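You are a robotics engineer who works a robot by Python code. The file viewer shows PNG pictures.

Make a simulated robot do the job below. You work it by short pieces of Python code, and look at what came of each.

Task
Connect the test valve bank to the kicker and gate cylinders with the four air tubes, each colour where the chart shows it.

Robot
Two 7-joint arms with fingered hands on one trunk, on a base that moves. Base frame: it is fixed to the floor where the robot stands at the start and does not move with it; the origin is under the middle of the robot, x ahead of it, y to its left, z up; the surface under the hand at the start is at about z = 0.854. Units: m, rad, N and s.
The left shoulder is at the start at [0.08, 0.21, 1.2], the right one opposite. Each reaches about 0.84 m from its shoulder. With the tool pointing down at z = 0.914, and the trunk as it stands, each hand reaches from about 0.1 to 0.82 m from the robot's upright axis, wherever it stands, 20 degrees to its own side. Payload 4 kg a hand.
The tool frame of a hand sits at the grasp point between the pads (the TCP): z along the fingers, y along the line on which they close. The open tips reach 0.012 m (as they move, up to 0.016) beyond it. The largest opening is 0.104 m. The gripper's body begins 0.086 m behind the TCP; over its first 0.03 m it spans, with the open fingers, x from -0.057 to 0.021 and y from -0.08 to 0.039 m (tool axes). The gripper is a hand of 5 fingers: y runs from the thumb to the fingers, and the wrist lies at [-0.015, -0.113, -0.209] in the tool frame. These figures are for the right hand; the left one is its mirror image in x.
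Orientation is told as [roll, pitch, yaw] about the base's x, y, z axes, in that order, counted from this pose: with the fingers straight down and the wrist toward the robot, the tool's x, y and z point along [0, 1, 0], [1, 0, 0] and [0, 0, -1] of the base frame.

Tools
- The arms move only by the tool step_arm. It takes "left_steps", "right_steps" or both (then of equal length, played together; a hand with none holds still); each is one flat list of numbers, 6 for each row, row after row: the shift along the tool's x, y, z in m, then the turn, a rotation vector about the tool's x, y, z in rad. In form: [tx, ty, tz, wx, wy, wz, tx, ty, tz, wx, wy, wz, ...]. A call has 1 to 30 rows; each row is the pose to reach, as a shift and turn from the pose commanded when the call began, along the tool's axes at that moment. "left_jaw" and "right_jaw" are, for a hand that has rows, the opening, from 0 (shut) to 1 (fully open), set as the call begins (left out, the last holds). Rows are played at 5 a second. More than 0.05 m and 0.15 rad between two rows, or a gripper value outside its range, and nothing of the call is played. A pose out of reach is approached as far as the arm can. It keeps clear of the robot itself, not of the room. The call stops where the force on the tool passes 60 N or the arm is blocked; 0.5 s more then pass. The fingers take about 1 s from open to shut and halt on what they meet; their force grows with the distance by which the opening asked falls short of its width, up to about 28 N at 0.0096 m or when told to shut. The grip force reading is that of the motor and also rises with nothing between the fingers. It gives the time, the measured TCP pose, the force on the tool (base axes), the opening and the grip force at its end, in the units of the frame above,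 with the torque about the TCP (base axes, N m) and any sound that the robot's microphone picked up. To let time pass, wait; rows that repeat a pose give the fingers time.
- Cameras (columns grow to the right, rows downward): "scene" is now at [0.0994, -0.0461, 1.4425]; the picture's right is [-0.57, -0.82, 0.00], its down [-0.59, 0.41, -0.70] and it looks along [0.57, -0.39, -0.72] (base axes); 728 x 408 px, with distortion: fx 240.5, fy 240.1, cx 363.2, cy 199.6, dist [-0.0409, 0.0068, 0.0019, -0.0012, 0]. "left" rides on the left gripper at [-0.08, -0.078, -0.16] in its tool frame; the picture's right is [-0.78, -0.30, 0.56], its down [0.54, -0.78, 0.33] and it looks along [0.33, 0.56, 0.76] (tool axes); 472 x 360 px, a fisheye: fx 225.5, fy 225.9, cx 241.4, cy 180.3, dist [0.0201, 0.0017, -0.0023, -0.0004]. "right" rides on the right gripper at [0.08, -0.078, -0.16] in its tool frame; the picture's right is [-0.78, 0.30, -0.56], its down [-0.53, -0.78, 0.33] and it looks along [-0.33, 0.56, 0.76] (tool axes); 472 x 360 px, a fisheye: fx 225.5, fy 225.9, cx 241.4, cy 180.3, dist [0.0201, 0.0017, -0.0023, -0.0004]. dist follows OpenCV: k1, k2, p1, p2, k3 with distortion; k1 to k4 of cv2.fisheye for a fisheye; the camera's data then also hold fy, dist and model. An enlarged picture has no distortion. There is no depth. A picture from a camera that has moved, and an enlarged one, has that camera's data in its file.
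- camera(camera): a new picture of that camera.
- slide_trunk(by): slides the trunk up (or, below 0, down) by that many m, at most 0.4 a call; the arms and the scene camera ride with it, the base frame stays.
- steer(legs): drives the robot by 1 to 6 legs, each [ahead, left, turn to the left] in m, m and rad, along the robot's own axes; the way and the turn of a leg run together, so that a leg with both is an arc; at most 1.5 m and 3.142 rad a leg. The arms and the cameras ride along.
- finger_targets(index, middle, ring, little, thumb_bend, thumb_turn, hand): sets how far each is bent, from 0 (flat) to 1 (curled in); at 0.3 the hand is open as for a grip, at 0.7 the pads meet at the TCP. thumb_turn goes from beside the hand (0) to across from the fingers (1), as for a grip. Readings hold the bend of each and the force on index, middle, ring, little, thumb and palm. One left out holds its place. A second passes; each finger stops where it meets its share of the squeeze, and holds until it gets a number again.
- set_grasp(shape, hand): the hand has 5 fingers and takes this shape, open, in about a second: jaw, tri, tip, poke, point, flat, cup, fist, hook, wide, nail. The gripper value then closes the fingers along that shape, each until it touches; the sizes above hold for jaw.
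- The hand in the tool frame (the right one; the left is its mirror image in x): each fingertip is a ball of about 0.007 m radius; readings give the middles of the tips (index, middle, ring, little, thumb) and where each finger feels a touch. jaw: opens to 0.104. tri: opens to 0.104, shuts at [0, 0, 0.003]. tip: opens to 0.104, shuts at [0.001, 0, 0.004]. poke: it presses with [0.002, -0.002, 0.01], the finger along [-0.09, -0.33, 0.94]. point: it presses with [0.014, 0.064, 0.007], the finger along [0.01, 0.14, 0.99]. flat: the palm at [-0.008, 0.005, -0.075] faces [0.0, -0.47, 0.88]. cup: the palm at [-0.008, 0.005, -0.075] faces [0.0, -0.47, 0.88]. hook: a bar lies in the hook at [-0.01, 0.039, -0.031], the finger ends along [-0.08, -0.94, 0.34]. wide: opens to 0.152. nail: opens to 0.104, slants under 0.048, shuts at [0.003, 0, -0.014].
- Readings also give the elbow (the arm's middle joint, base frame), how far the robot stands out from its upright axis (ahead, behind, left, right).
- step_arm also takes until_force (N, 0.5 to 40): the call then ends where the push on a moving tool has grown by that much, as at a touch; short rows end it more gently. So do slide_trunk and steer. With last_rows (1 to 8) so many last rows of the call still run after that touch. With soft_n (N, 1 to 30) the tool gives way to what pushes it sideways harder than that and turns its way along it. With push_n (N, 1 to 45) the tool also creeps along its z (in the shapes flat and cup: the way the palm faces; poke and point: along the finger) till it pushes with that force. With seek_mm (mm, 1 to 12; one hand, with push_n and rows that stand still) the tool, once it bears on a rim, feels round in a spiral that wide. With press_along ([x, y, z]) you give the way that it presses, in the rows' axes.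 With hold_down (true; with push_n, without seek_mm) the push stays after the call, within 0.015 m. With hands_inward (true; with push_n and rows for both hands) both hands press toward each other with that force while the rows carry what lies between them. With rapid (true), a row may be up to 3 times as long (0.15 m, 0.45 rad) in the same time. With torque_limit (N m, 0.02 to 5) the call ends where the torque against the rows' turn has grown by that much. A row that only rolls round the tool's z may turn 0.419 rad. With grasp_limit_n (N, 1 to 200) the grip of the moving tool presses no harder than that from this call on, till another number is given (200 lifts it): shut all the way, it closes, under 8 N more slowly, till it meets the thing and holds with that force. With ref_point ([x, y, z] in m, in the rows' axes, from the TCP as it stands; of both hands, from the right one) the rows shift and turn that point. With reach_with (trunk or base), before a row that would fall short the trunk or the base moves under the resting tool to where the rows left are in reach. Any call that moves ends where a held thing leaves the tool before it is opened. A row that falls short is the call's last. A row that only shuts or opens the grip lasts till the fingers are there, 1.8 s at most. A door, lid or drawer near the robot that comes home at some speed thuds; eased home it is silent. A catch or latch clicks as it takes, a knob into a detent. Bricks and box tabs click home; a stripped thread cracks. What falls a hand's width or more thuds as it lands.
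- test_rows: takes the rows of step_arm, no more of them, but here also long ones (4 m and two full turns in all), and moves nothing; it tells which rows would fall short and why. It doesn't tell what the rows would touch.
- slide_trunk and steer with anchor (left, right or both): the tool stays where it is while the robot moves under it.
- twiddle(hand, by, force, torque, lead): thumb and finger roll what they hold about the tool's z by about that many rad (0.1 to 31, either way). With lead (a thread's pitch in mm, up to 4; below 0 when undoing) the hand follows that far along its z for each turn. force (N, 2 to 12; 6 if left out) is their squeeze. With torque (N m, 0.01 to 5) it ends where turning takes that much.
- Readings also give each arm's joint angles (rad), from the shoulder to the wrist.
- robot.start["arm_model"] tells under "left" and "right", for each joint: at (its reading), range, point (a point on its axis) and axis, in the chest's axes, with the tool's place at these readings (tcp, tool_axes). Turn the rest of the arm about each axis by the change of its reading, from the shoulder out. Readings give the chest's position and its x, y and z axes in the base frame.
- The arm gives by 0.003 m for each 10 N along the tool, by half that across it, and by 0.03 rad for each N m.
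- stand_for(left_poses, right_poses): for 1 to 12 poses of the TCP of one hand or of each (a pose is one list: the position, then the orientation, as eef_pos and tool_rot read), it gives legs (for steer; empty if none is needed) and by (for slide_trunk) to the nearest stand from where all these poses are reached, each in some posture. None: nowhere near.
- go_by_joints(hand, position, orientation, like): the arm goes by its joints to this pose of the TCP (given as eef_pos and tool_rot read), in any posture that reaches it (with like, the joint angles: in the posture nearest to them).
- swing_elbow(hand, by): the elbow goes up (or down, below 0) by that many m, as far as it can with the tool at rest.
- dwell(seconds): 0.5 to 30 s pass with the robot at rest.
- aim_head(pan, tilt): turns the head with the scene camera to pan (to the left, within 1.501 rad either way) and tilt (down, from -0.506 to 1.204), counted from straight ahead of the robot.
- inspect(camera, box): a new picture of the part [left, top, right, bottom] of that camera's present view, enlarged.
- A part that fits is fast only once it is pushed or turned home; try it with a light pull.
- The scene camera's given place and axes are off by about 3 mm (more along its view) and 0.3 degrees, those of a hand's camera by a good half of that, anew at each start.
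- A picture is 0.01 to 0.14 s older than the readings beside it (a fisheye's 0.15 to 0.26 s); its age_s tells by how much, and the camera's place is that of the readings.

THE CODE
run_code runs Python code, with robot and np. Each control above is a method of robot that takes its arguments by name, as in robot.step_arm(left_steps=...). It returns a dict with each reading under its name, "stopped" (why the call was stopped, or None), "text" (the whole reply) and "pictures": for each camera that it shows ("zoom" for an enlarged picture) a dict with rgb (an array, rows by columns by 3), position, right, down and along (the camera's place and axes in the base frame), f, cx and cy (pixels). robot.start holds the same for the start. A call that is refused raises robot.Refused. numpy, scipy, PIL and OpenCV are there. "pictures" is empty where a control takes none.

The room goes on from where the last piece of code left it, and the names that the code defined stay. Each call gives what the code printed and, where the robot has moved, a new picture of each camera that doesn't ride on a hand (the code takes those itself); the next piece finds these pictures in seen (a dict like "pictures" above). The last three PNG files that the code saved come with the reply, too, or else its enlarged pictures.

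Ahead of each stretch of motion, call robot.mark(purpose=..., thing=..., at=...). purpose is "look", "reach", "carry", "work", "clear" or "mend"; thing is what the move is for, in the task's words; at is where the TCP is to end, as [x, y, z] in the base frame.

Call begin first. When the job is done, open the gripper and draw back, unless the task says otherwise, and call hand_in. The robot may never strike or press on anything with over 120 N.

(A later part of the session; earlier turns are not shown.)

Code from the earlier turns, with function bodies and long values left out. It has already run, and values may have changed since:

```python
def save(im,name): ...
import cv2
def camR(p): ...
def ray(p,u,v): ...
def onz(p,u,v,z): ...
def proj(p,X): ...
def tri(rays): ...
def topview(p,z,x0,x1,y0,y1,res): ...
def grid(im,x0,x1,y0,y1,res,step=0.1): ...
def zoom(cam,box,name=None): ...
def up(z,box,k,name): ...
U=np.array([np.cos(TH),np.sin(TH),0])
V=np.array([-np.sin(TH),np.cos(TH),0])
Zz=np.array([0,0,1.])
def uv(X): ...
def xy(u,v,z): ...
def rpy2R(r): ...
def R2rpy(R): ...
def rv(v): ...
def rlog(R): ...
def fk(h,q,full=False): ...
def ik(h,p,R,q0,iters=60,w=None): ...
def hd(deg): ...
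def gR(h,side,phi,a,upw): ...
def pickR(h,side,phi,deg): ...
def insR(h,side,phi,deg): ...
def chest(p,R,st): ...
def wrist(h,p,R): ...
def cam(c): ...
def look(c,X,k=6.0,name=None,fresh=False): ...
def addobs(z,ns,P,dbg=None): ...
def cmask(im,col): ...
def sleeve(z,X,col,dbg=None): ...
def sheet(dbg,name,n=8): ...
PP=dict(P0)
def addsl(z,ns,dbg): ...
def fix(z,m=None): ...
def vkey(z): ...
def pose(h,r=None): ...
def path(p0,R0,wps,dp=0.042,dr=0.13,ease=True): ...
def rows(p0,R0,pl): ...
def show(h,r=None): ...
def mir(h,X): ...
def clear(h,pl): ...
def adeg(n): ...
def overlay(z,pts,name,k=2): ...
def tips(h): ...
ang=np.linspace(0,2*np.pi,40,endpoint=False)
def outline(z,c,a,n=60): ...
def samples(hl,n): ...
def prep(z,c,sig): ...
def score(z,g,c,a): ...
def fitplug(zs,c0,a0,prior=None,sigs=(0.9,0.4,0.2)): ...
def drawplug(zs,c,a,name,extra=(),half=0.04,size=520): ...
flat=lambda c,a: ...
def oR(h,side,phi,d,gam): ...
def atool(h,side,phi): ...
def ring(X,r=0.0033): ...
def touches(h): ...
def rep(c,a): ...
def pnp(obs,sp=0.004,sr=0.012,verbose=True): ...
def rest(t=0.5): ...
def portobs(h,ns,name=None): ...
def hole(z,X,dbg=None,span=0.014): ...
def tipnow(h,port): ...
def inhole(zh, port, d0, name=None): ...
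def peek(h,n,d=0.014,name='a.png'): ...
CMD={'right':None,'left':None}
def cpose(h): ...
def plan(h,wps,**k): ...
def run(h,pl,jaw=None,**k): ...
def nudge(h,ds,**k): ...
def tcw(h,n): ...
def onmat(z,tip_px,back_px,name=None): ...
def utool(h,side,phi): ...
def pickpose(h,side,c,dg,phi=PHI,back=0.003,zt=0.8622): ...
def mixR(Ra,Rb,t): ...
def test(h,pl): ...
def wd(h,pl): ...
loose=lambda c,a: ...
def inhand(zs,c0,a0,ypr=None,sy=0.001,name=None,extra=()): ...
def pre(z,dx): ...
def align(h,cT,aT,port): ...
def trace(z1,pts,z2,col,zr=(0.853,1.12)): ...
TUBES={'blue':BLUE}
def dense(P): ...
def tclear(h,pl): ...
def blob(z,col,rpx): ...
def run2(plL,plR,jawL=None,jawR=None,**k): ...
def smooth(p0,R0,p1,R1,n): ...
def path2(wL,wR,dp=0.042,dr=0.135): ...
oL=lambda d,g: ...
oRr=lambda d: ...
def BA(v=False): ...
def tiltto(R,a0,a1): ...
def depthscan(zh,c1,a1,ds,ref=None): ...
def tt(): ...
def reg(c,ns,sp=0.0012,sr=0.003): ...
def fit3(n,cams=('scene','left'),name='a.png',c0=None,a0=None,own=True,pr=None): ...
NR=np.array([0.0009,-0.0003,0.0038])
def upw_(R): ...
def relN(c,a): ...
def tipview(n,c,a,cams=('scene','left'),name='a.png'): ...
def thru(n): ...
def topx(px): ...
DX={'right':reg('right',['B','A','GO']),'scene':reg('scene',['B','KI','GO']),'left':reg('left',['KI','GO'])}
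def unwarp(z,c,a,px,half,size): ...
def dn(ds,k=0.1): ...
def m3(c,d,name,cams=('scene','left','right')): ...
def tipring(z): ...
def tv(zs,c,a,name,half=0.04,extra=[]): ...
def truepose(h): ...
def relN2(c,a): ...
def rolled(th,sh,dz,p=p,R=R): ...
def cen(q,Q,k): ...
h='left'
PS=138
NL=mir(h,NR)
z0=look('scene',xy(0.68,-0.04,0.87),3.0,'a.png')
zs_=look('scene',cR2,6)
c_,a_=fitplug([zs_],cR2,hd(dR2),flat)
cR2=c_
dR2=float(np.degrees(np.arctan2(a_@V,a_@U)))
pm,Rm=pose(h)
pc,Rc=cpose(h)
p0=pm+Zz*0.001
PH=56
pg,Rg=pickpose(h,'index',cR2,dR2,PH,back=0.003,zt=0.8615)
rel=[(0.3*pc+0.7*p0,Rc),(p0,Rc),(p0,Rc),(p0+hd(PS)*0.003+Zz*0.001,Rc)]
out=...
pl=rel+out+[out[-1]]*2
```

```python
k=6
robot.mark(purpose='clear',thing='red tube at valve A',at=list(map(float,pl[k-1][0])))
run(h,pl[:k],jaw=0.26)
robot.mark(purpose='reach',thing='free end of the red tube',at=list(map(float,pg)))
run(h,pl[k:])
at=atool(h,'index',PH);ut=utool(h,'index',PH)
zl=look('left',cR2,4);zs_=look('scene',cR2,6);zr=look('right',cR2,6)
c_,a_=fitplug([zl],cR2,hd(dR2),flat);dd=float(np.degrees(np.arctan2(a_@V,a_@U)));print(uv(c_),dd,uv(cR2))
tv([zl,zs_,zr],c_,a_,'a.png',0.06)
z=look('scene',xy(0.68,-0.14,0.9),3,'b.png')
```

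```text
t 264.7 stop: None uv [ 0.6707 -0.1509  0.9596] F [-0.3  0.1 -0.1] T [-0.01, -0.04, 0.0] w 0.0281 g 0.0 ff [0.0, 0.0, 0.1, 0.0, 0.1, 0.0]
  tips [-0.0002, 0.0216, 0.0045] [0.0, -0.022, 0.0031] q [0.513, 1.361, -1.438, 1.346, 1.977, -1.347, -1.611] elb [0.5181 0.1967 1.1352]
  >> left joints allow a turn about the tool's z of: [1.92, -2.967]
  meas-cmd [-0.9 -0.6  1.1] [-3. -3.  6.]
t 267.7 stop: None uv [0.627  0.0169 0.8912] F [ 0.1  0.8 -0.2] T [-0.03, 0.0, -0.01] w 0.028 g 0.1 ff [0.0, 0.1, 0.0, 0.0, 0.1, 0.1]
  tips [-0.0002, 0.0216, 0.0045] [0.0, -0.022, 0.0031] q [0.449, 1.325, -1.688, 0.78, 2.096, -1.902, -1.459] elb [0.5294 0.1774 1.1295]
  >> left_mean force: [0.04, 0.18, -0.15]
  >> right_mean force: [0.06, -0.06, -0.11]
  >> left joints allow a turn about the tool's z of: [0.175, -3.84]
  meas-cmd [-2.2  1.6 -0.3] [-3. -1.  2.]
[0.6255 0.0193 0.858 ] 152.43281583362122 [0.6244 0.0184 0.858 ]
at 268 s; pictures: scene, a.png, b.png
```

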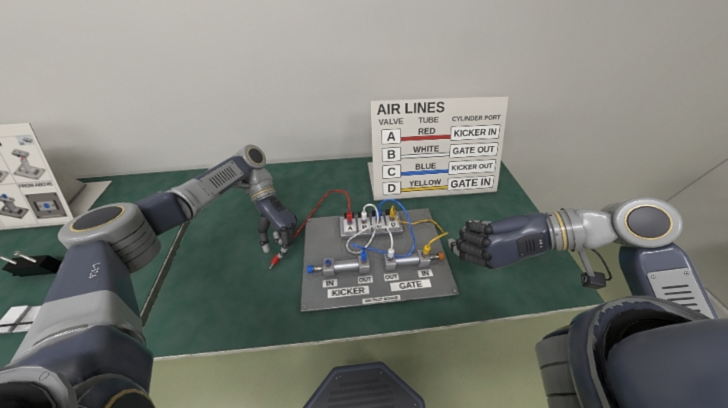

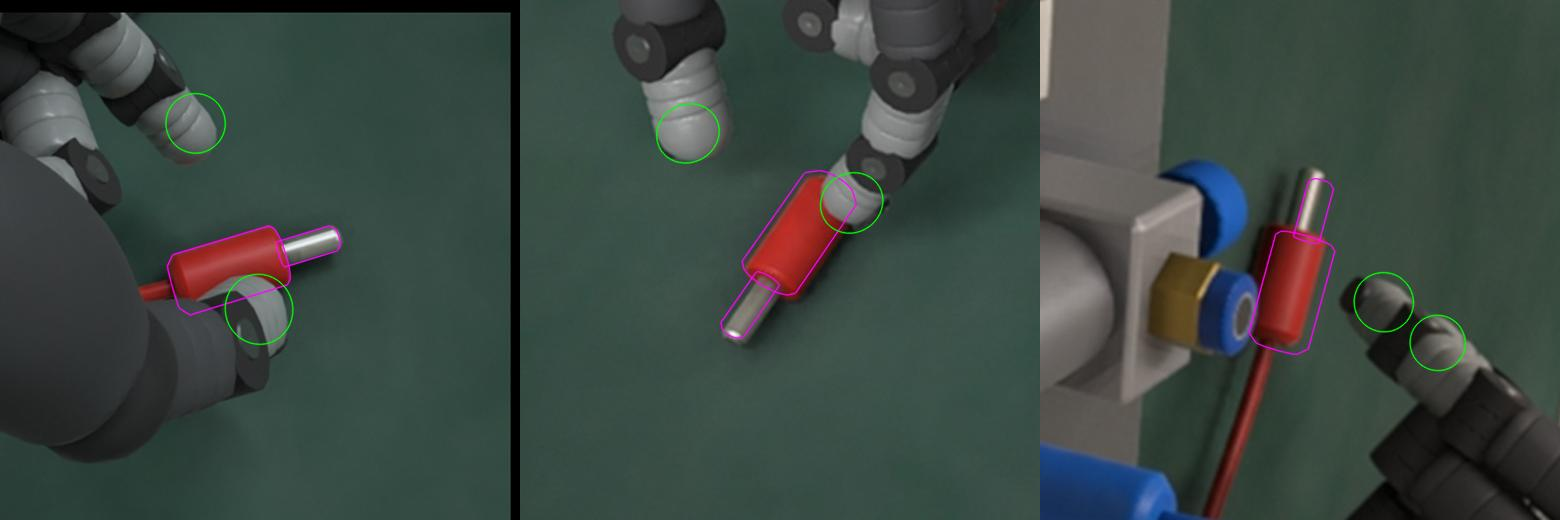

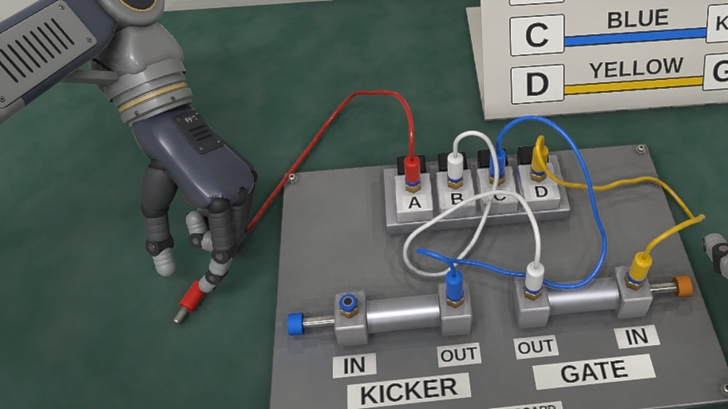

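```python
off=pose(h)[0]-cpose(h)[0]
pg,Rg=pickpose(h,'index',0.6*c_+0.4*cR2,dR2,PH,back=0.003,zt=0.8615)
pt=pg-off*np.array([0.8,0.8,0.3])
run(h,[(pt+Zz*0.019,Rg),(pt+Zz*0.006,Rg),(pt+Zz*0.001,Rg),(pt,Rg),(pt,Rg),(pt,Rg)])
p,R=pose(h)
zl=look('left',cR2,4);zs_=look('scene',cR2,6)
c_,a_=fitplug([zl],cR2,hd(dR2),flat);print(uv(c_),uv(a_))
ct=R.T@(c_-p)-mir(h,NR);print('rel N along/y/up',np.round([ct@at*1000,ct[1]*1000,ct@ut*1000],1))
tv([zl,zs_],c_,a_,'a.png');print([np.round(uv(t),4) for t in tips(h)])
```

```text
t 269.0 stop: None uv [0.6313 0.0144 0.8627] F [ 1.4 -1.4  5.4] T [0.07, -0.08, -0.02] w 0.0284 g 0.1 ff [0.2, 0.0, 0.0, 0.0, 4.6, 0.0]
  tips [-0.0002, 0.0216, 0.0045] [-0.0005, -0.0208, 0.0028] q [0.403, 1.274, -1.691, 0.691, 2.056, -1.883, -1.518] elb [0.5326 0.1665 1.1174]
  >> left_mean force: [1.04, -0.8, 5.16]
  >> left_touch: [-, -, -, -, [0.0051, -0.023, 0.0106]]
  >> right_mean force: [0.1, 0.17, -0.07]
  >> left joints allow a turn about the tool's z of: [0.175, -3.84]
  meas-cmd [-0.3 -0.3  1.1] [-1. -2.  0.]
[0.624  0.0199 0.858 ] [-0.8877  0.4605  0.0002]
rel N along/y/up [ 6.1 -1.3 -2. ]
[array([ 0.619 , -0.0036,  0.8591]), array([0.6391, 0.0337, 0.8607])]
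at 269 s; pictures: scene, a.png
```

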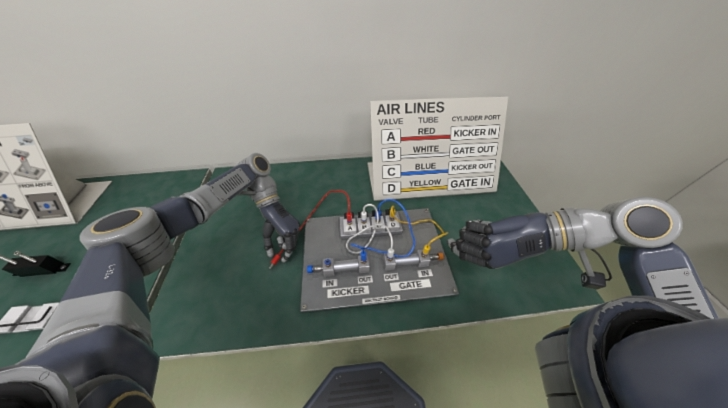

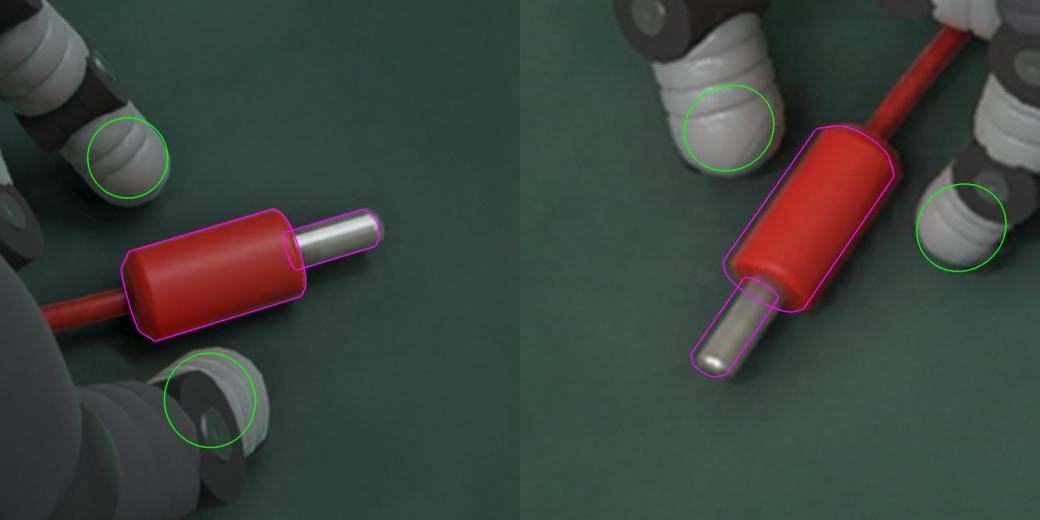

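```python
pc,Rc=cpose(h)
p1=pc+hd(dR2)*0.0025+Zz*0.0005-Rc[:,1]*0.0005
run(h,[(p1,Rc)]*8,jaw=0.0,grasp_limit_n=10)
p,R=pose(h)
zl=look('left',cR2,4);zs_=look('scene',cR2,6)
c_,a_=fitplug([zl],cR2,hd(dR2),flat);cT=R.T@(c_-p);aT=R.T@a_;print(uv(c_),uv(a_))
ct=cT-mir(h,NR);print('rel N along/y/up',np.round([ct@at*1000,ct[1]*1000,ct@ut*1000],1))
tv([zl,zs_],c_,a_,'a.png');print([np.round(uv(t),4) for t in tips(h)])
pc,Rc=cpose(h);PS=158
Ri=insR(h,'index',PH,PS);ph_=PP['KI']+Zz*0.014-Ri@(cT+0.027*aT)
wl=[(pc+Zz*0.035,oR(h,'index',PH,dR2,8)),
    (xy(0.608,-0.03,0.96),oR(h,'index',PH,154,42)),
    (xy(0.586,-0.1,0.98),oR(h,'index',PH,157,80)),
    (ph_,Ri)]
pl=plan(h,wl,dr=0.125,dp=0.035);pl+=[pl[-1]]*2
clear(h,pl);tclear(h,pl);wd(h,pl);print(test(h,pl))
print([np.round(uv(q+Q@(cT+0.027*aT)),3).tolist() for q,Q in pl])
```

```text
t 271.1 stop: None uv [0.6304 0.0169 0.861 ] F [1.6 0.9 3.8] T [0.06, -0.03, -0.02] w 0.0082 g 10.3 ff [8.8, 0.1, 0.0, 0.0, 11.9, 0.1]
  tips [-0.002, 0.0104, 0.0035] [-0.002, -0.0133, 0.0034] q [0.414, 1.272, -1.691, 0.698, 2.053, -1.885, -1.518] elb [0.5295 0.169  1.1149]
  >> left_mean force: [1.34, 0.22, 4.49]
  >> left_touch: [[0.0, 0.005, 0.0042], -, -, -, [-0.0004, -0.0101, 0.0055]]
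  >> right_mean force: [0.11, 0.28, 0.23]
  >> left joints allow a turn about the tool's z of: [0.175, -3.84]
  meas-cmd [ 0.7  0.7 -1.1] [-1. -2.  2.]
[0.6252 0.0212 0.858 ] [-0.883   0.4694  0.0002]
rel N along/y/up [ 3.8 -1.2 -0.3]
[array([0.6224, 0.0093, 0.8592]), array([0.6333, 0.0303, 0.8593])]
16 rows {'table': (0.043, 'litDIP', 0), 'wall': (0.184, 'wrist', 0), 'chart': (0.244, 'litMCP', 0), 'valves': (0.11, 'litMCP', 0), 'cyl': (0.042, 'idxPIP', 0)}
 tube blue (0.041, 'idxtip', 15)
 tube yellow (0.182, 'idxtip', 15)
 tube white (0.089, 'idxtip', 13)
 tube red (0.083, 'litMCP', 0)
wrist-shoulder [0.54, 0.51, 0.48, 0.45, 0.42, 0.39, 0.36, 0.33, 0.31, 0.28, 0.26, 0.24, 0.22, 0.22, 0.22, 0.22]
every row is in reach
left fingertips at the last pose, as now bent (base frame): [[0.495, -0.321, 0.95], [0.472, -0.282, 0.99], [0.476, -0.281, 1.008], [0.477, -0.282, 1.021], [0.51, -0.302, 0.95]]
[[0.601, 0.033, 0.874], [0.601, 0.032, 0.895], [0.6, 0.026, 0.909], [0.597, 0.016, 0.919], [0.593, 0.002, 0.928], [0.589, -0.012, 0.933], [0.587, -0.024, 0.937], [0.587, -0.037, 0.94], [0.586, -0.051, 0.943], [0.586, -0.066, 0.945], [0.585, -0.081, 0.946], [0.584, -0.098, 0.946], [0.581, -0.116, 0.93], [0.579, -0.124, 0.92], [0.579, -0.124, 0.92], [0.579, -0.124, 0.92]]
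at 271 s; pictures: scene, a.png
```

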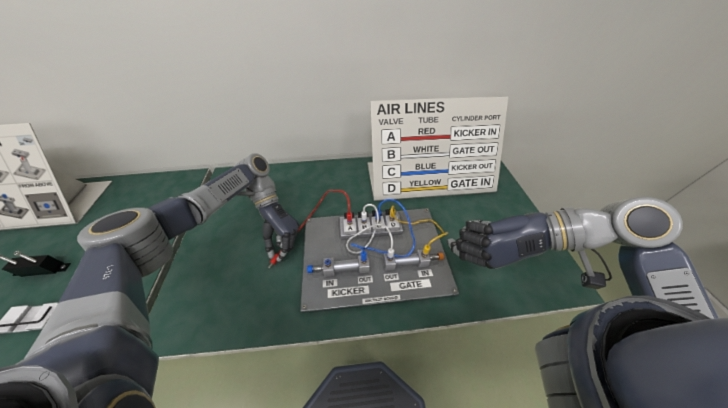

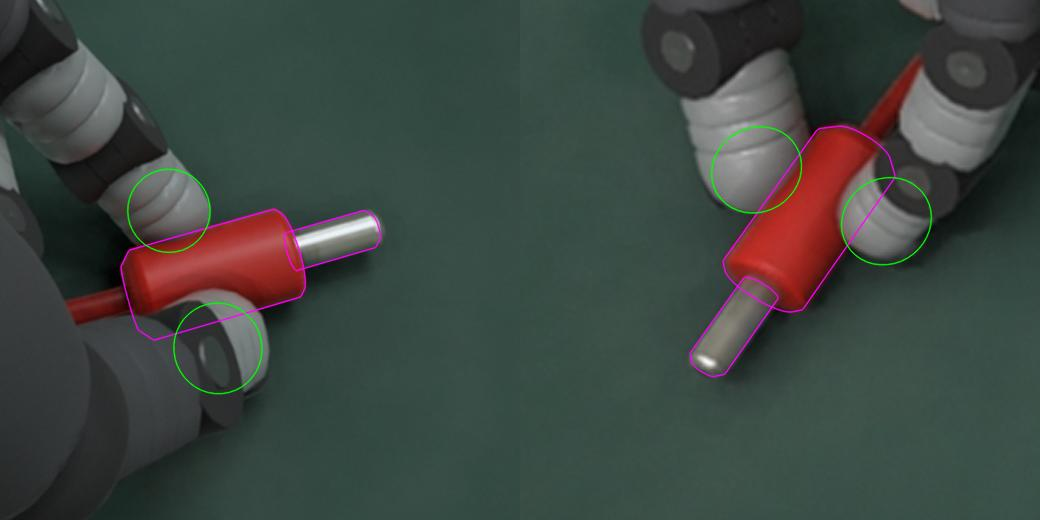

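```python
robot.mark(purpose='carry',thing='red tube to KICKER IN',at=list(map(float,ph_)))
run(h,pl)
z=look('scene',xy(0.66,-0.12,0.9),3,'b.png')
DX['left']=reg('left',['KI']);DX['right']=reg('right',['KI'])
c,a=fit3('KI',cams=('left','right'),name='a.png')
relN(c,a);relN2(c,a)
for cc in ('left','right'):
    z=pre(look(cc,c+0.008*a,6),DX[cc]);print(cc,round(score(fix(z),prep(z,c,0.2),c,a),2))
zs=[pre(look(k,PP['KI']+Zz*0.02,4.5),DX[k]) for k in ('left','right')]
drawplug(zs,c,a,'c.png',[ring(PP['KI'])],0.045,size=600)
```

```text
t 274.6 stop: None uv [ 0.5774 -0.1244  0.9522] F [-0.2  0.   0.3] T [0.01, -0.01, 0.0] w 0.0066 g 4.6 ff [4.5, 0.1, 0.1, 0.0, 4.6, 0.1]
  tips [-0.002, 0.0104, 0.0035] [-0.0012, -0.0133, 0.0028] q [1.435, 0.93, -1.95, 2.241, 1.211, -0.637, -1.585] elb [0.2903 0.2831 1.029 ]
  >> left_mean force: [0.07, -0.11, -0.63]
  >> left_touch: [[-0.0005, 0.0054, 0.0048], -, -, -, [-0.0015, -0.0068, 0.0035]]
  >> right_mean force: [-0.25, 0.2, 0.29]
  >> left joints allow a turn about the tool's z of: [3.491, -1.047]
  meas-cmd [ 1.9  0.3 -1.8] [-6.  1.  3.]
left KI [220.3537 227.2035] [-1.6151  0.3685]
pnp [-0.7 -0.8  0.3  1.  -0.9 -0.1] res mm [[-0.02, -0.02]]
right KI [240.9284 239.6648] [-5.0202 -2.7652]
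pnp [ 0.2  0.2  0.1 -0.6  0.6 -0. ] res mm [[0.01, 0.01]]
tip-port [ 1.3 -1.3 12.7] centre-port [ 3.9 -2.5 39.5] axis [-0.097  0.047 -0.994]
axis rel. neutral: deep -3.6 y 0.3 pinch above centre 3.0
(registered) deep -4.0 y -0.8 pinch above centre 3.6 true-meas [-0.8 -1.   0.5]
left 0.79
right 0.48
at 275 s; pictures: scene, b.png, a.png, c.png
```

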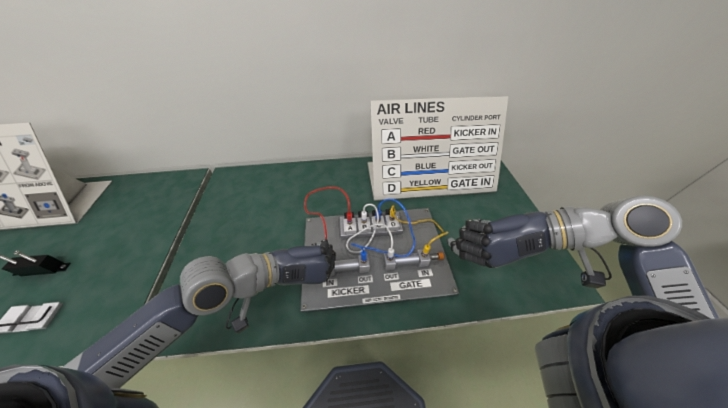

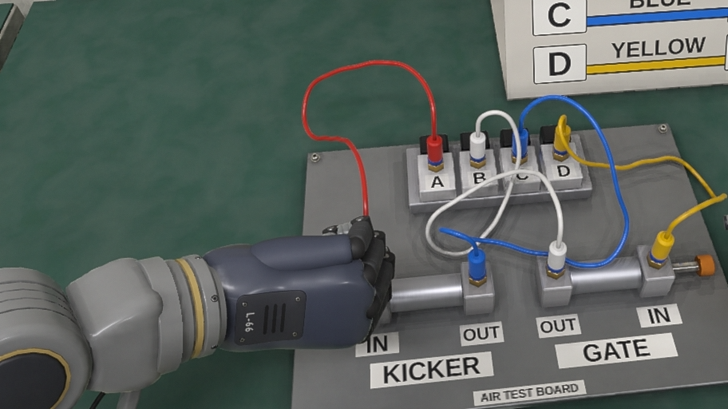

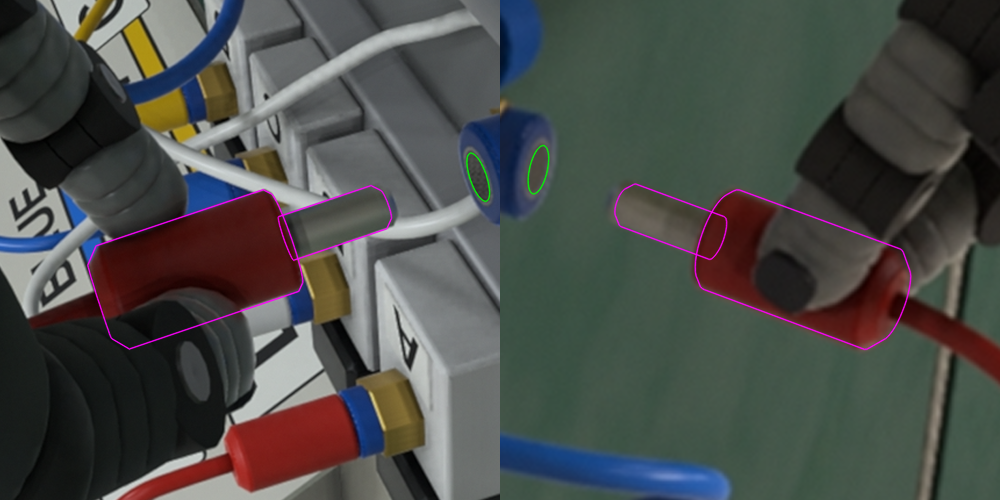

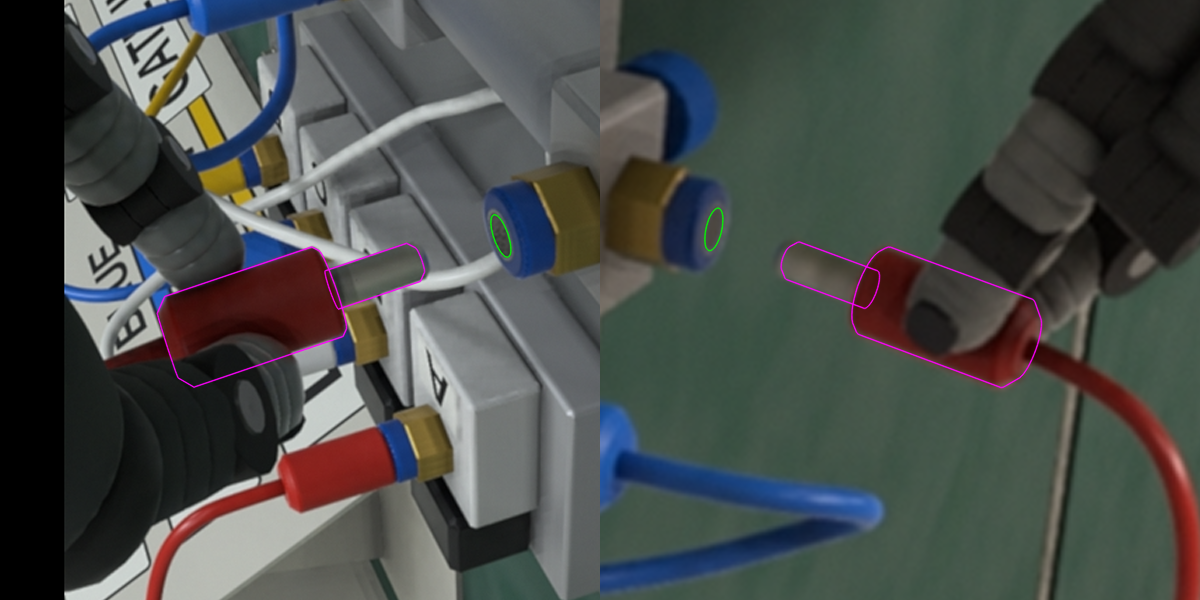

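```python
p,R=pose(h);cT=R.T@(c-p);aT=R.T@a
CMD[h]=None
A0=align(h,cT,aT,PP['KI']);A_=lambda d:(A0(d)[0]+hd(PS)*0.0006,A0(d)[1])
pm=0.4*p+0.6*A_(0.005)[0]
run(h,[(pm,mixR(R,A_(0)[1],0.6)),A_(0.0045),A_(0.003),A_(0.003),A_(0.003)])
print(tipnow(h,PP['KI']))
DX['left']=reg('left',['KI'])
c,a=fit3('KI',cams=('left','right'),name='a.png')
relN(c,a);relN2(c,a)
```

```text
t 275.6 stop: None uv [ 0.5705 -0.1222  0.9421] F [ 0.9  1.1 -0.4] T [-0.01, 0.01, 0.02] w 0.0066 g 4.4 ff [4.5, 0.0, 0.0, 0.1, 4.5, 0.0]
  tips [-0.002, 0.0104, 0.0035] [-0.0012, -0.0133, 0.0028] q [1.555, 0.951, -2.135, 2.229, 1.276, -0.449, -1.819] elb [0.2637 0.2868 1.0358]
  >> left_mean force: [0.27, -0.03, -0.47]
  >> left_touch: [[0.0, 0.0064, 0.0052], -, -, -, [-0.0016, -0.0073, 0.0033]]
  >> right_mean force: [-0.36, 0.06, -0.04]
  >> left joints allow a turn about the tool's z of: [3.316, -0.524]
  meas-cmd [-1.9 -0.9  0.1] [ 8. -2.  0.]
[-2.4 -0.4  3.1]
tip-port [-1.6  1.3  2.6] centre-port [-1.4  1.1 29.6] axis [-0.008  0.006 -1.   ]
axis rel. neutral: deep -3.9 y -1.7 pinch above centre 3.5
(registered) deep -3.9 y -1.7 pinch above centre 3.5 true-meas [-0.  0.  0.]
at 276 s; pictures: scene, a.png
```

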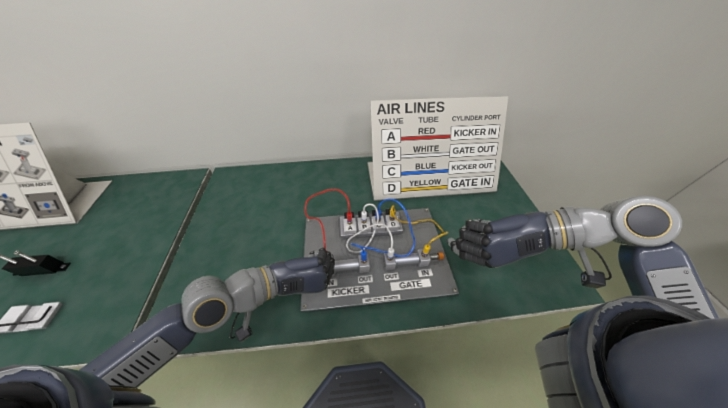

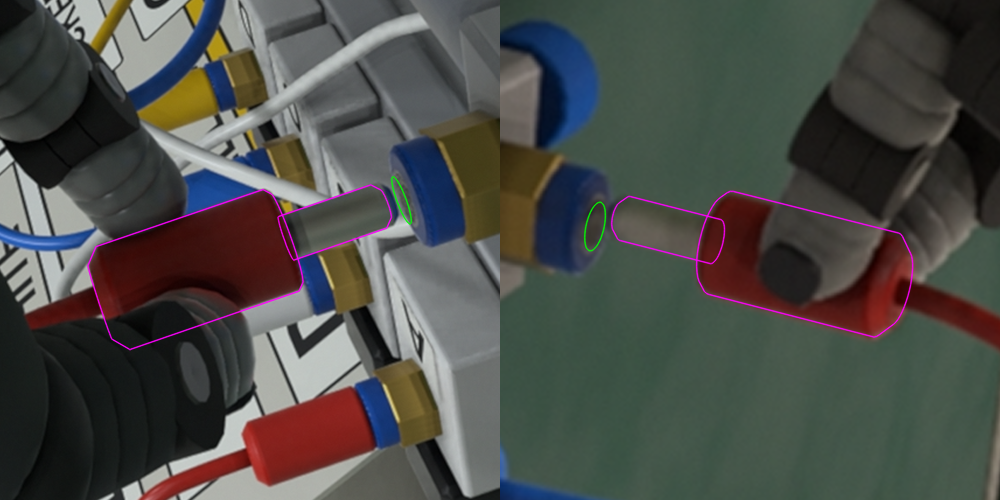

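```python
def collar(n,c,a,name,cams=('left','right'),half=0.018):
    zs=[pre(look(k,PP[n]+Zz*0.004,6),DX[k]) for k in cams];ims=[]
    for z in zs:
        zz=fix(z);u=proj(zz,PP[n]+Zz*0.004)[0];w=half*z['f']/((PP[n]-zz['position'])@zz['along']);k=700/(2*w)
        M=np.array([[k,0,350-k*u[0]],[0,k,350-k*u[1]]]);im=cv2.warpAffine(z['rgb'],M,(700,700),flags=cv2.INTER_CUBIC)
        im=np.clip(255*(im/255.)**0.7,0,255).astype(np.uint8)
        cir=np.cos(ang)[:,None]*U+np.sin(ang)[:,None]*V
        for X in (ring(PP[n]),PP[n]+0.0073*cir-Zz*0.001,PP[n]+0.0073*cir-Zz*0.005):
            cv2.polylines(im,[np.round((proj(zz,X)*k+M[:,2])*8).astype(np.int32)],True,(0,255,0),1,cv2.LINE_AA,3)
        cv2.polylines(im,[np.round((proj(zz,np.array([PP[n],PP[n]+Zz*0.03]))*k+M[:,2])*8).astype(np.int32)],False,(255,255,0),1,cv2.LINE_AA,3)
        for hl in outline(zz,c,a): cv2.polylines(im,[np.round((hl*k+M[:,2])*8).astype(np.int32)],True,(255,0,255),1,cv2.LINE_AA,3)
        ims.append(im)
    save(np.hstack(ims),name)
collar('KI',c,a,'a.png')
```

```text
at 276 s; pictures: a.png
```

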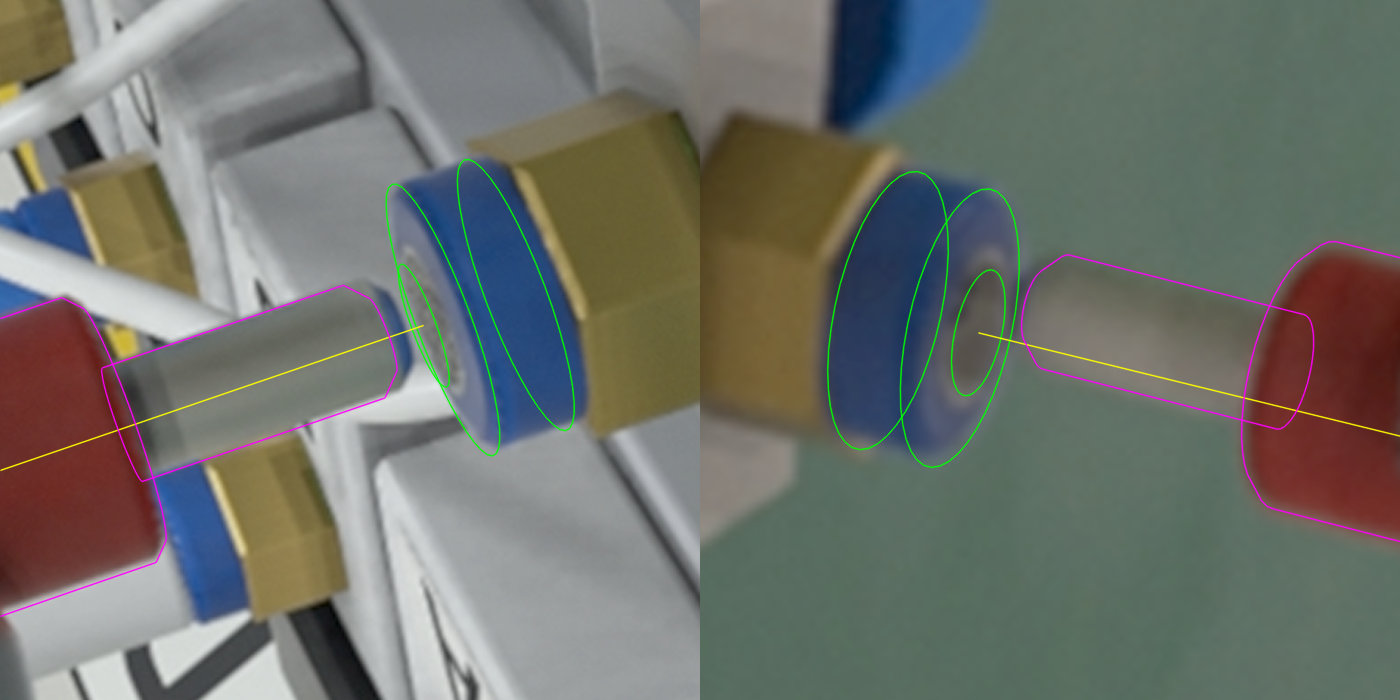

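```python
robot.mark(purpose='work',thing='red tube into KICKER IN',at=list(map(float,cpose(h)[0]-Zz*0.017)))
nudge(h,[(1.5,-1.3,-0.6),(1.5,-1.3,-2.5),(1.5,-1.3,-5.5),(1.7,-1.35,-9),(1.9,-1.4,-12),(2.0,-1.45,-13),(2.0,-1.45,-13),(2.0,-1.45,-13)])
c,a=fit3('KI',cams=('left','right'),name='a.png',c0=PP['KI']+Zz*0.02,a0=-Zz,pr=lambda c,a:0.1*thru('KI')(c,a))
relN(c,a);print(touches(h));collar('KI',c,a,'b.png',half=0.03)
```

```text
t 277.6 stop: None uv [ 0.573  -0.1228  0.9309] F [-0.1  0.1  3. ] T [-0.02, 0.0, -0.03] w 0.0081 g 9.5 ff [9.6, 0.0, 0.0, 0.0, 9.8, 0.0]
  tips [-0.002, 0.0104, 0.0035] [-0.0012, -0.012, 0.0037] q [1.548, 0.949, -2.168, 2.196, 1.299, -0.41, -1.866] elb [0.2643 0.2882 1.0349]
  >> left_mean force: [-0.28, -0.07, 2.54]
  >> left_touch: [[-0.0015, 0.0064, 0.0037], -, -, -, [0.0, -0.0068, 0.004]]
  >> right_mean force: [0.12, -0.02, 0.18]
  >> left joints allow a turn about the tool's z of: [3.316, -0.524]
  meas-cmd [-1.3  0.   1.9] [ 7. -3.  0.]
tip-port [ 0.1 -0.6 -8. ] centre-port [ 0.3 -0.2 19. ] axis [-0.007 -0.017 -1.   ]
axis rel. neutral: deep -3.4 y -0.8 pinch above centre 2.9
[array([-0.0015,  0.0064,  0.0037]), array([ 0.    , -0.0068,  0.004 ])]
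at 278 s; pictures: scene, a.png, b.png
```

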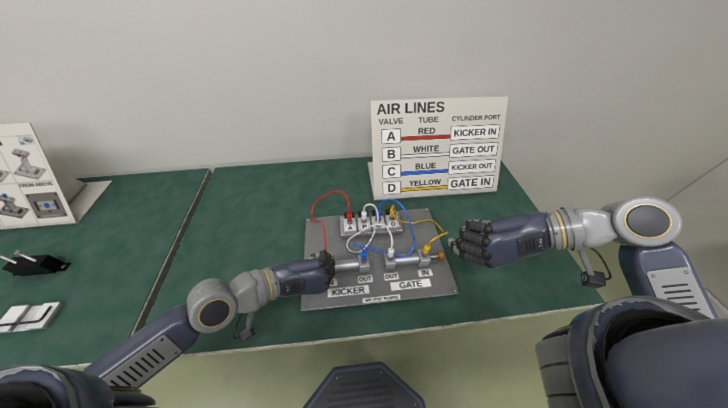

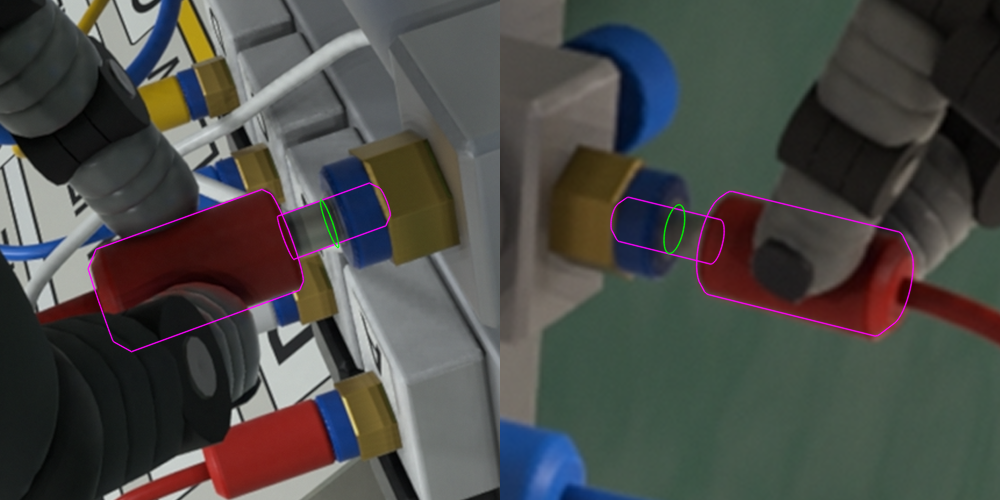

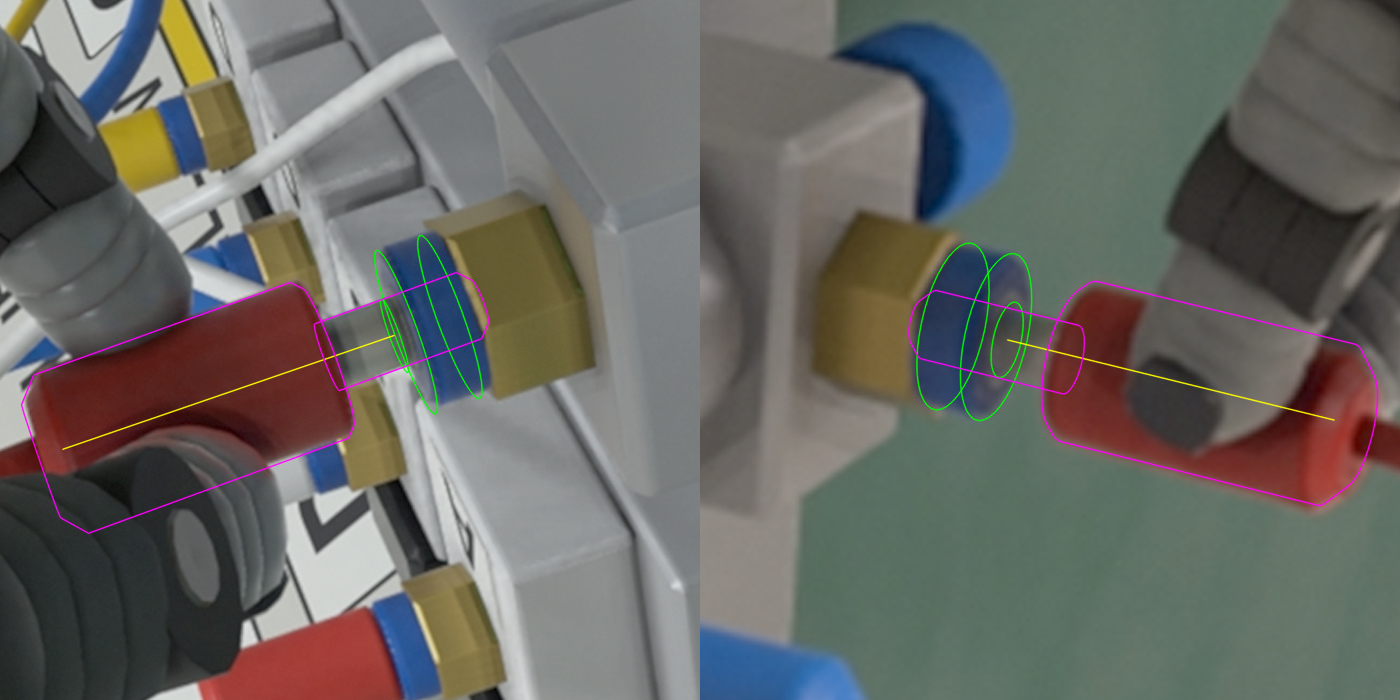

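```python
p,R=cpose(h)
PH2=20;R2=insR(h,'index',PH2,PS);cS=PP['KI']+Zz*(0.027-0.0078)
N0=p+R@NL;N2=cS+Zz*0.0055+hd(PS)*0.0003
pl=[(p+Zz*0.001,R),(p+Zz*0.002,R)]
N0=N0+Zz*0.002
for f in (0.09,0.27,0.46,0.65,0.83,0.95,1):
    Q=mixR(R,R2,f);g=min(1,f*1.6);pl.append(((1-g)*N0+g*N2-Q@NL,Q))
pl+=[pl[-1]]*2
print([np.round(uv(q+Q@NL-PP['KI'])*1000,1).tolist() for q,Q in pl])
clear(h,pl);tclear(h,pl);t=test(h,pl+[(pl[-1][0]-Zz*0.02,R2)]);print(t)
assert t.startswith('every row')
run(h,pl,jaw=0.21)
PH=PH2;at=atool(h,'index',PH);ut=utool(h,'index',PH)
DX['left']=np.zeros(6)
c,a=fit3('KI',cams=('left','right'),name='tmp.jpg',c0=cS,a0=-Zz,pr=thru('KI'))
relN(c,a);tipview('KI',c,a,('left','right'),'a.png');collar('KI',c,a,'b.png',half=0.03)
```

```text
[[-1.8, 0.4, 21.0], [-1.8, 0.4, 22.0], [-1.5, 0.4, 22.4], [-1.1, 0.3, 23.2], [-0.7, 0.2, 24.0], [-0.3, 0.1, 24.7], [-0.3, 0.1, 24.7], [-0.3, 0.1, 24.7], [-0.3, 0.1, 24.7], [-0.3, 0.1, 24.7], [-0.3, 0.1, 24.7]]
11 rows {'table': (0.053, 'cam', 0), 'wall': (0.404, 'wrist', 10), 'chart': (0.237, 'litMCP', 8), 'valves': (0.101, 'ringDIP', 8), 'cyl': (0.03, 'idxPIP', 0)}
 tube blue (0.039, 'idxDIP', 8)
 tube yellow (0.175, 'litDIP', 8)
 tube white (0.076, 'idxtip', 0)
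 tube red (0.115, 'litDIP', 8)
every row is in reach
left fingertips at the last pose, as now bent (base frame): [[0.495, -0.319, 0.912], [0.493, -0.302, 0.973], [0.504, -0.309, 0.986], [0.513, -0.314, 0.994], [0.51, -0.301, 0.913]]
t 280.2 stop: None uv [ 0.577  -0.1232  0.9364] F [ 0.1 -0.3  0.5] T [0.01, 0.0, -0.01] w 0.0223 g 0.0 ff [0.0, 0.0, 0.0, 0.0, 0.1, 0.0]
  tips [-0.0006, 0.0185, 0.004] [-0.0007, -0.0195, 0.0033] q [0.908, 1.126, -1.532, 1.972, 1.529, -1.141, -1.105] elb [0.4248 0.2622 1.0714]
  >> left_mean force: [-0.02, 0.21, -0.03]
  >> right_mean force: [0.18, -0.04, -0.06]
  >> left joints allow a turn about the tool's z of: [3.316, -4.363]
  meas-cmd [-1.2  0.9  1.5] [ 1. -6. -3.]
tip-port [-0.2 -0.1 -7.6] centre-port [ 0.9  0.1 19.4] axis [-0.039 -0.006 -0.999]
axis rel. neutral: deep -2.7 y -0.2 pinch above centre 6.7
at 280 s; pictures: scene, a.png, b.png
```

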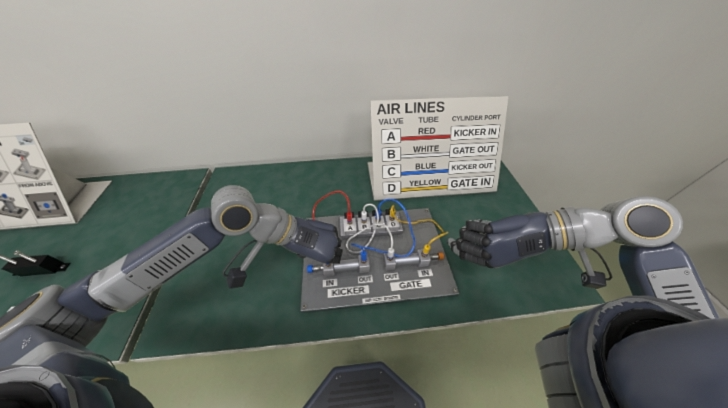

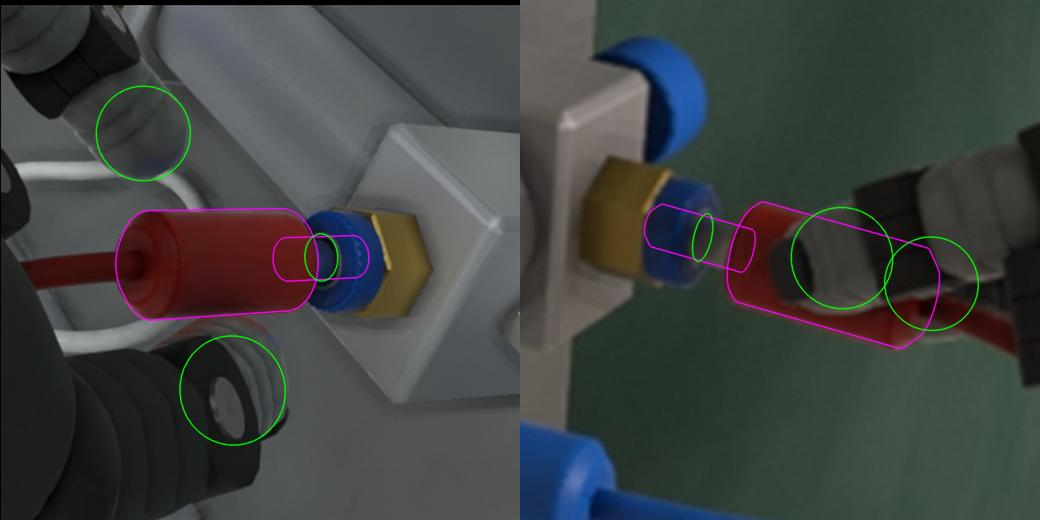

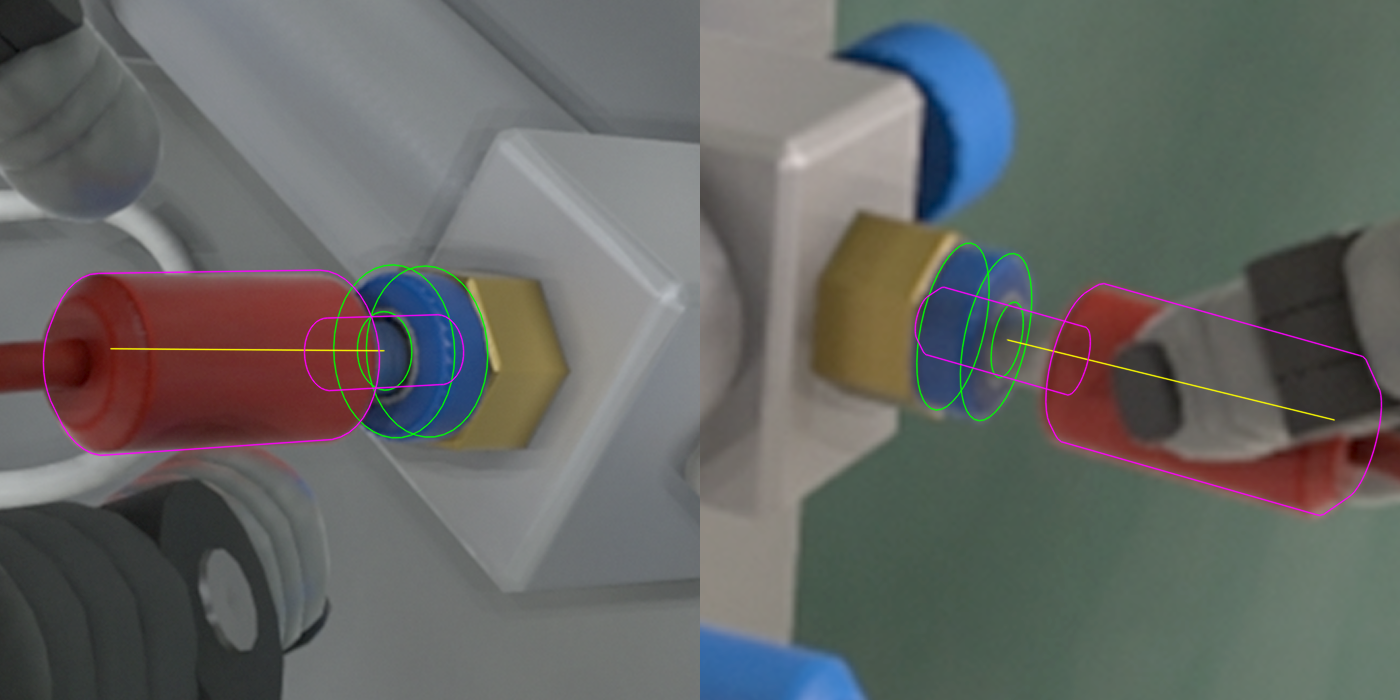

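```python
p,R=cpose(h)
p1=p-hd(PS)*0.0012+R[:,1]*0.0005-Zz*0.0008
run(h,[(p1,R)]*6,jaw=0.0,grasp_limit_n=18)
print(touches(h))
nudge(h,[(0,0,-2),(0,0,-4.5),(0,0,-6),(0,0,-6),(0,0,-6)])
c,a=fit3('KI',cams=('left','right'),name='tmp.jpg',c0=cS-Zz*0.001,a0=-Zz,pr=thru('KI'))
relN(c,a);tipview('KI',c,a,('left','right'),'a.png');print(touches(h))
```

```text
t 281.8 stop: None uv [ 0.577  -0.125   0.9352] F [-0.8  1.4  0.5] T [0.0, -0.02, 0.03] w 0.008 g 18.0 ff [16.7, 0.0, 0.1, 0.1, 17.7, 0.0]
  tips [-0.0026, 0.0102, 0.0037] [0.0001, -0.0122, 0.0031] q [0.906, 1.126, -1.532, 1.969, 1.529, -1.14, -1.107] elb [0.4252 0.2604 1.071 ]
  >> left_mean force: [-0.16, 0.62, 0.26]
  >> left_touch: [[-0.0012, 0.0076, 0.0038], -, -, -, [0.0002, -0.0066, 0.0025]]
  >> right_mean force: [-0.04, -0.04, 0.11]
  >> left joints allow a turn about the tool's z of: [3.316, -4.363]
  meas-cmd [-2.1  0.   1.1] [-1. -5. -1.]
[array([-0.0012,  0.0076,  0.0038]), array([ 0.0002, -0.0066,  0.0025])]
t 282.9 stop: None uv [ 0.5766 -0.1244  0.9335] F [-2.2  2.8 10.4] T [0.02, 0.01, 0.03] w 0.008 g 18.0 ff [16.9, 0.0, 0.0, 0.0, 19.5, 0.0]
  tips [-0.0026, 0.0102, 0.0037] [0.0015, -0.0129, 0.0038] q [0.902, 1.122, -1.536, 1.963, 1.525, -1.14, -1.105] elb [0.4239 0.2587 1.0709]
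  >> left_mean force: [0.14, 2.6, 9.92]
  >> left_touch: [[-0.0011, 0.0065, 0.0043], -, -, -, [0.0006, -0.0066, 0.0031]]
  >> right_mean force: [0.15, 0.38, -0.15]
  >> left joints allow a turn about the tool's z of: [3.316, -4.538]
  meas-cmd [-2.5  0.6  5.4] [ 3. -3.  1.]
tip-port [-0.   0.3 -6.3] centre-port [ 0.6 -1.1 20.6] axis [-0.025  0.05  -0.998]
axis rel. neutral: deep -2.7 y -0.0 pinch above centre 2.5
[array([-0.0011,  0.0065,  0.0043]), array([ 0.0006, -0.0066,  0.0031])]
at 283 s; pictures: scene, a.png
```

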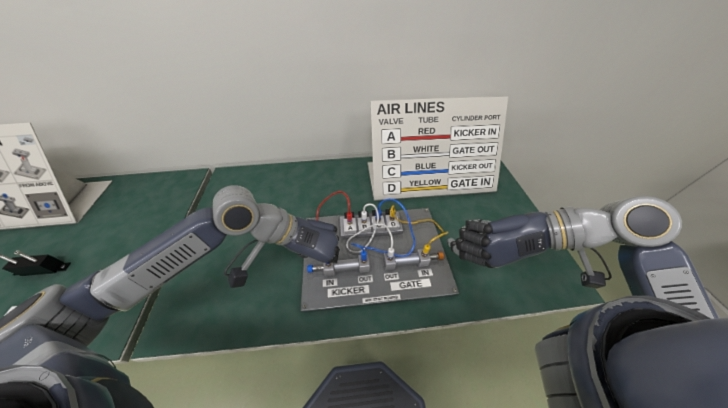

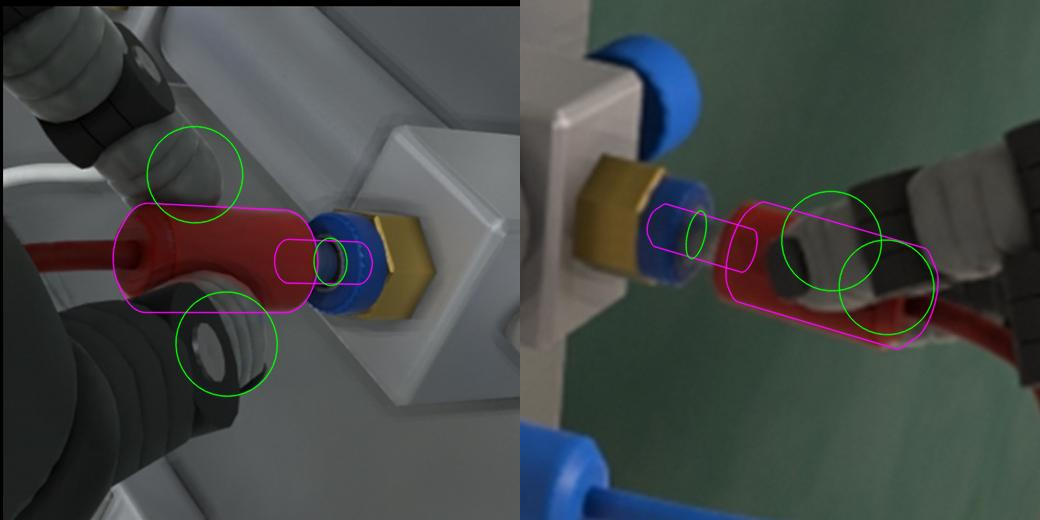

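```python
nudge(h,[(-0.02*d,min(1.0,0.5*d)+0.08*d,-d) for d in (1,3,5.5,8,10.3,11.5,11.5,11.5)],jaw=0.0,grasp_limit_n=27)
zs=[pre(look(k,PP['KI']+Zz*0.015,5),DX[k]) for k in ('left','right')]
drawplug(zs,PP['KI']+Zz*0.013,-Zz,'a.png',[ring(PP['KI'])],0.035,size=650)
print([np.round(uv(t-PP['KI'])*1000,1) for t in tips(h)])
```

```text
t 284.6 stop: None uv [ 0.5748 -0.1235  0.9259] F [-3.6  1.9 21.7] T [-0.08, 0.01, 0.03] w 0.0071 g 27.0 ff [26.3, 0.0, 0.0, 0.0, 28.5, 0.0]
  tips [-0.0007, 0.0104, 0.0037] [0.0015, -0.011, 0.0026] q [0.92, 1.101, -1.557, 1.958, 1.51, -1.127, -1.127] elb [0.4225 0.2589 1.0651]
  >> left_mean force: [-2.04, 3.35, 21.01]
  >> left_touch: [[0.0001, 0.0069, 0.0042], -, -, -, [0.0016, -0.0069, 0.0027]]
  >> right_mean force: [-0.14, 0.2, 0.29]
  >> left joints allow a turn about the tool's z of: [3.316, -4.538]
  >> heard: snap
  meas-cmd [-4.1 -0.4  9.3] [-2. -6.  1.]
[array([-7.5, -9.3, 15.8]), array([ 2. , 10. , 17.6])]
at 285 s; pictures: scene, a.png
```

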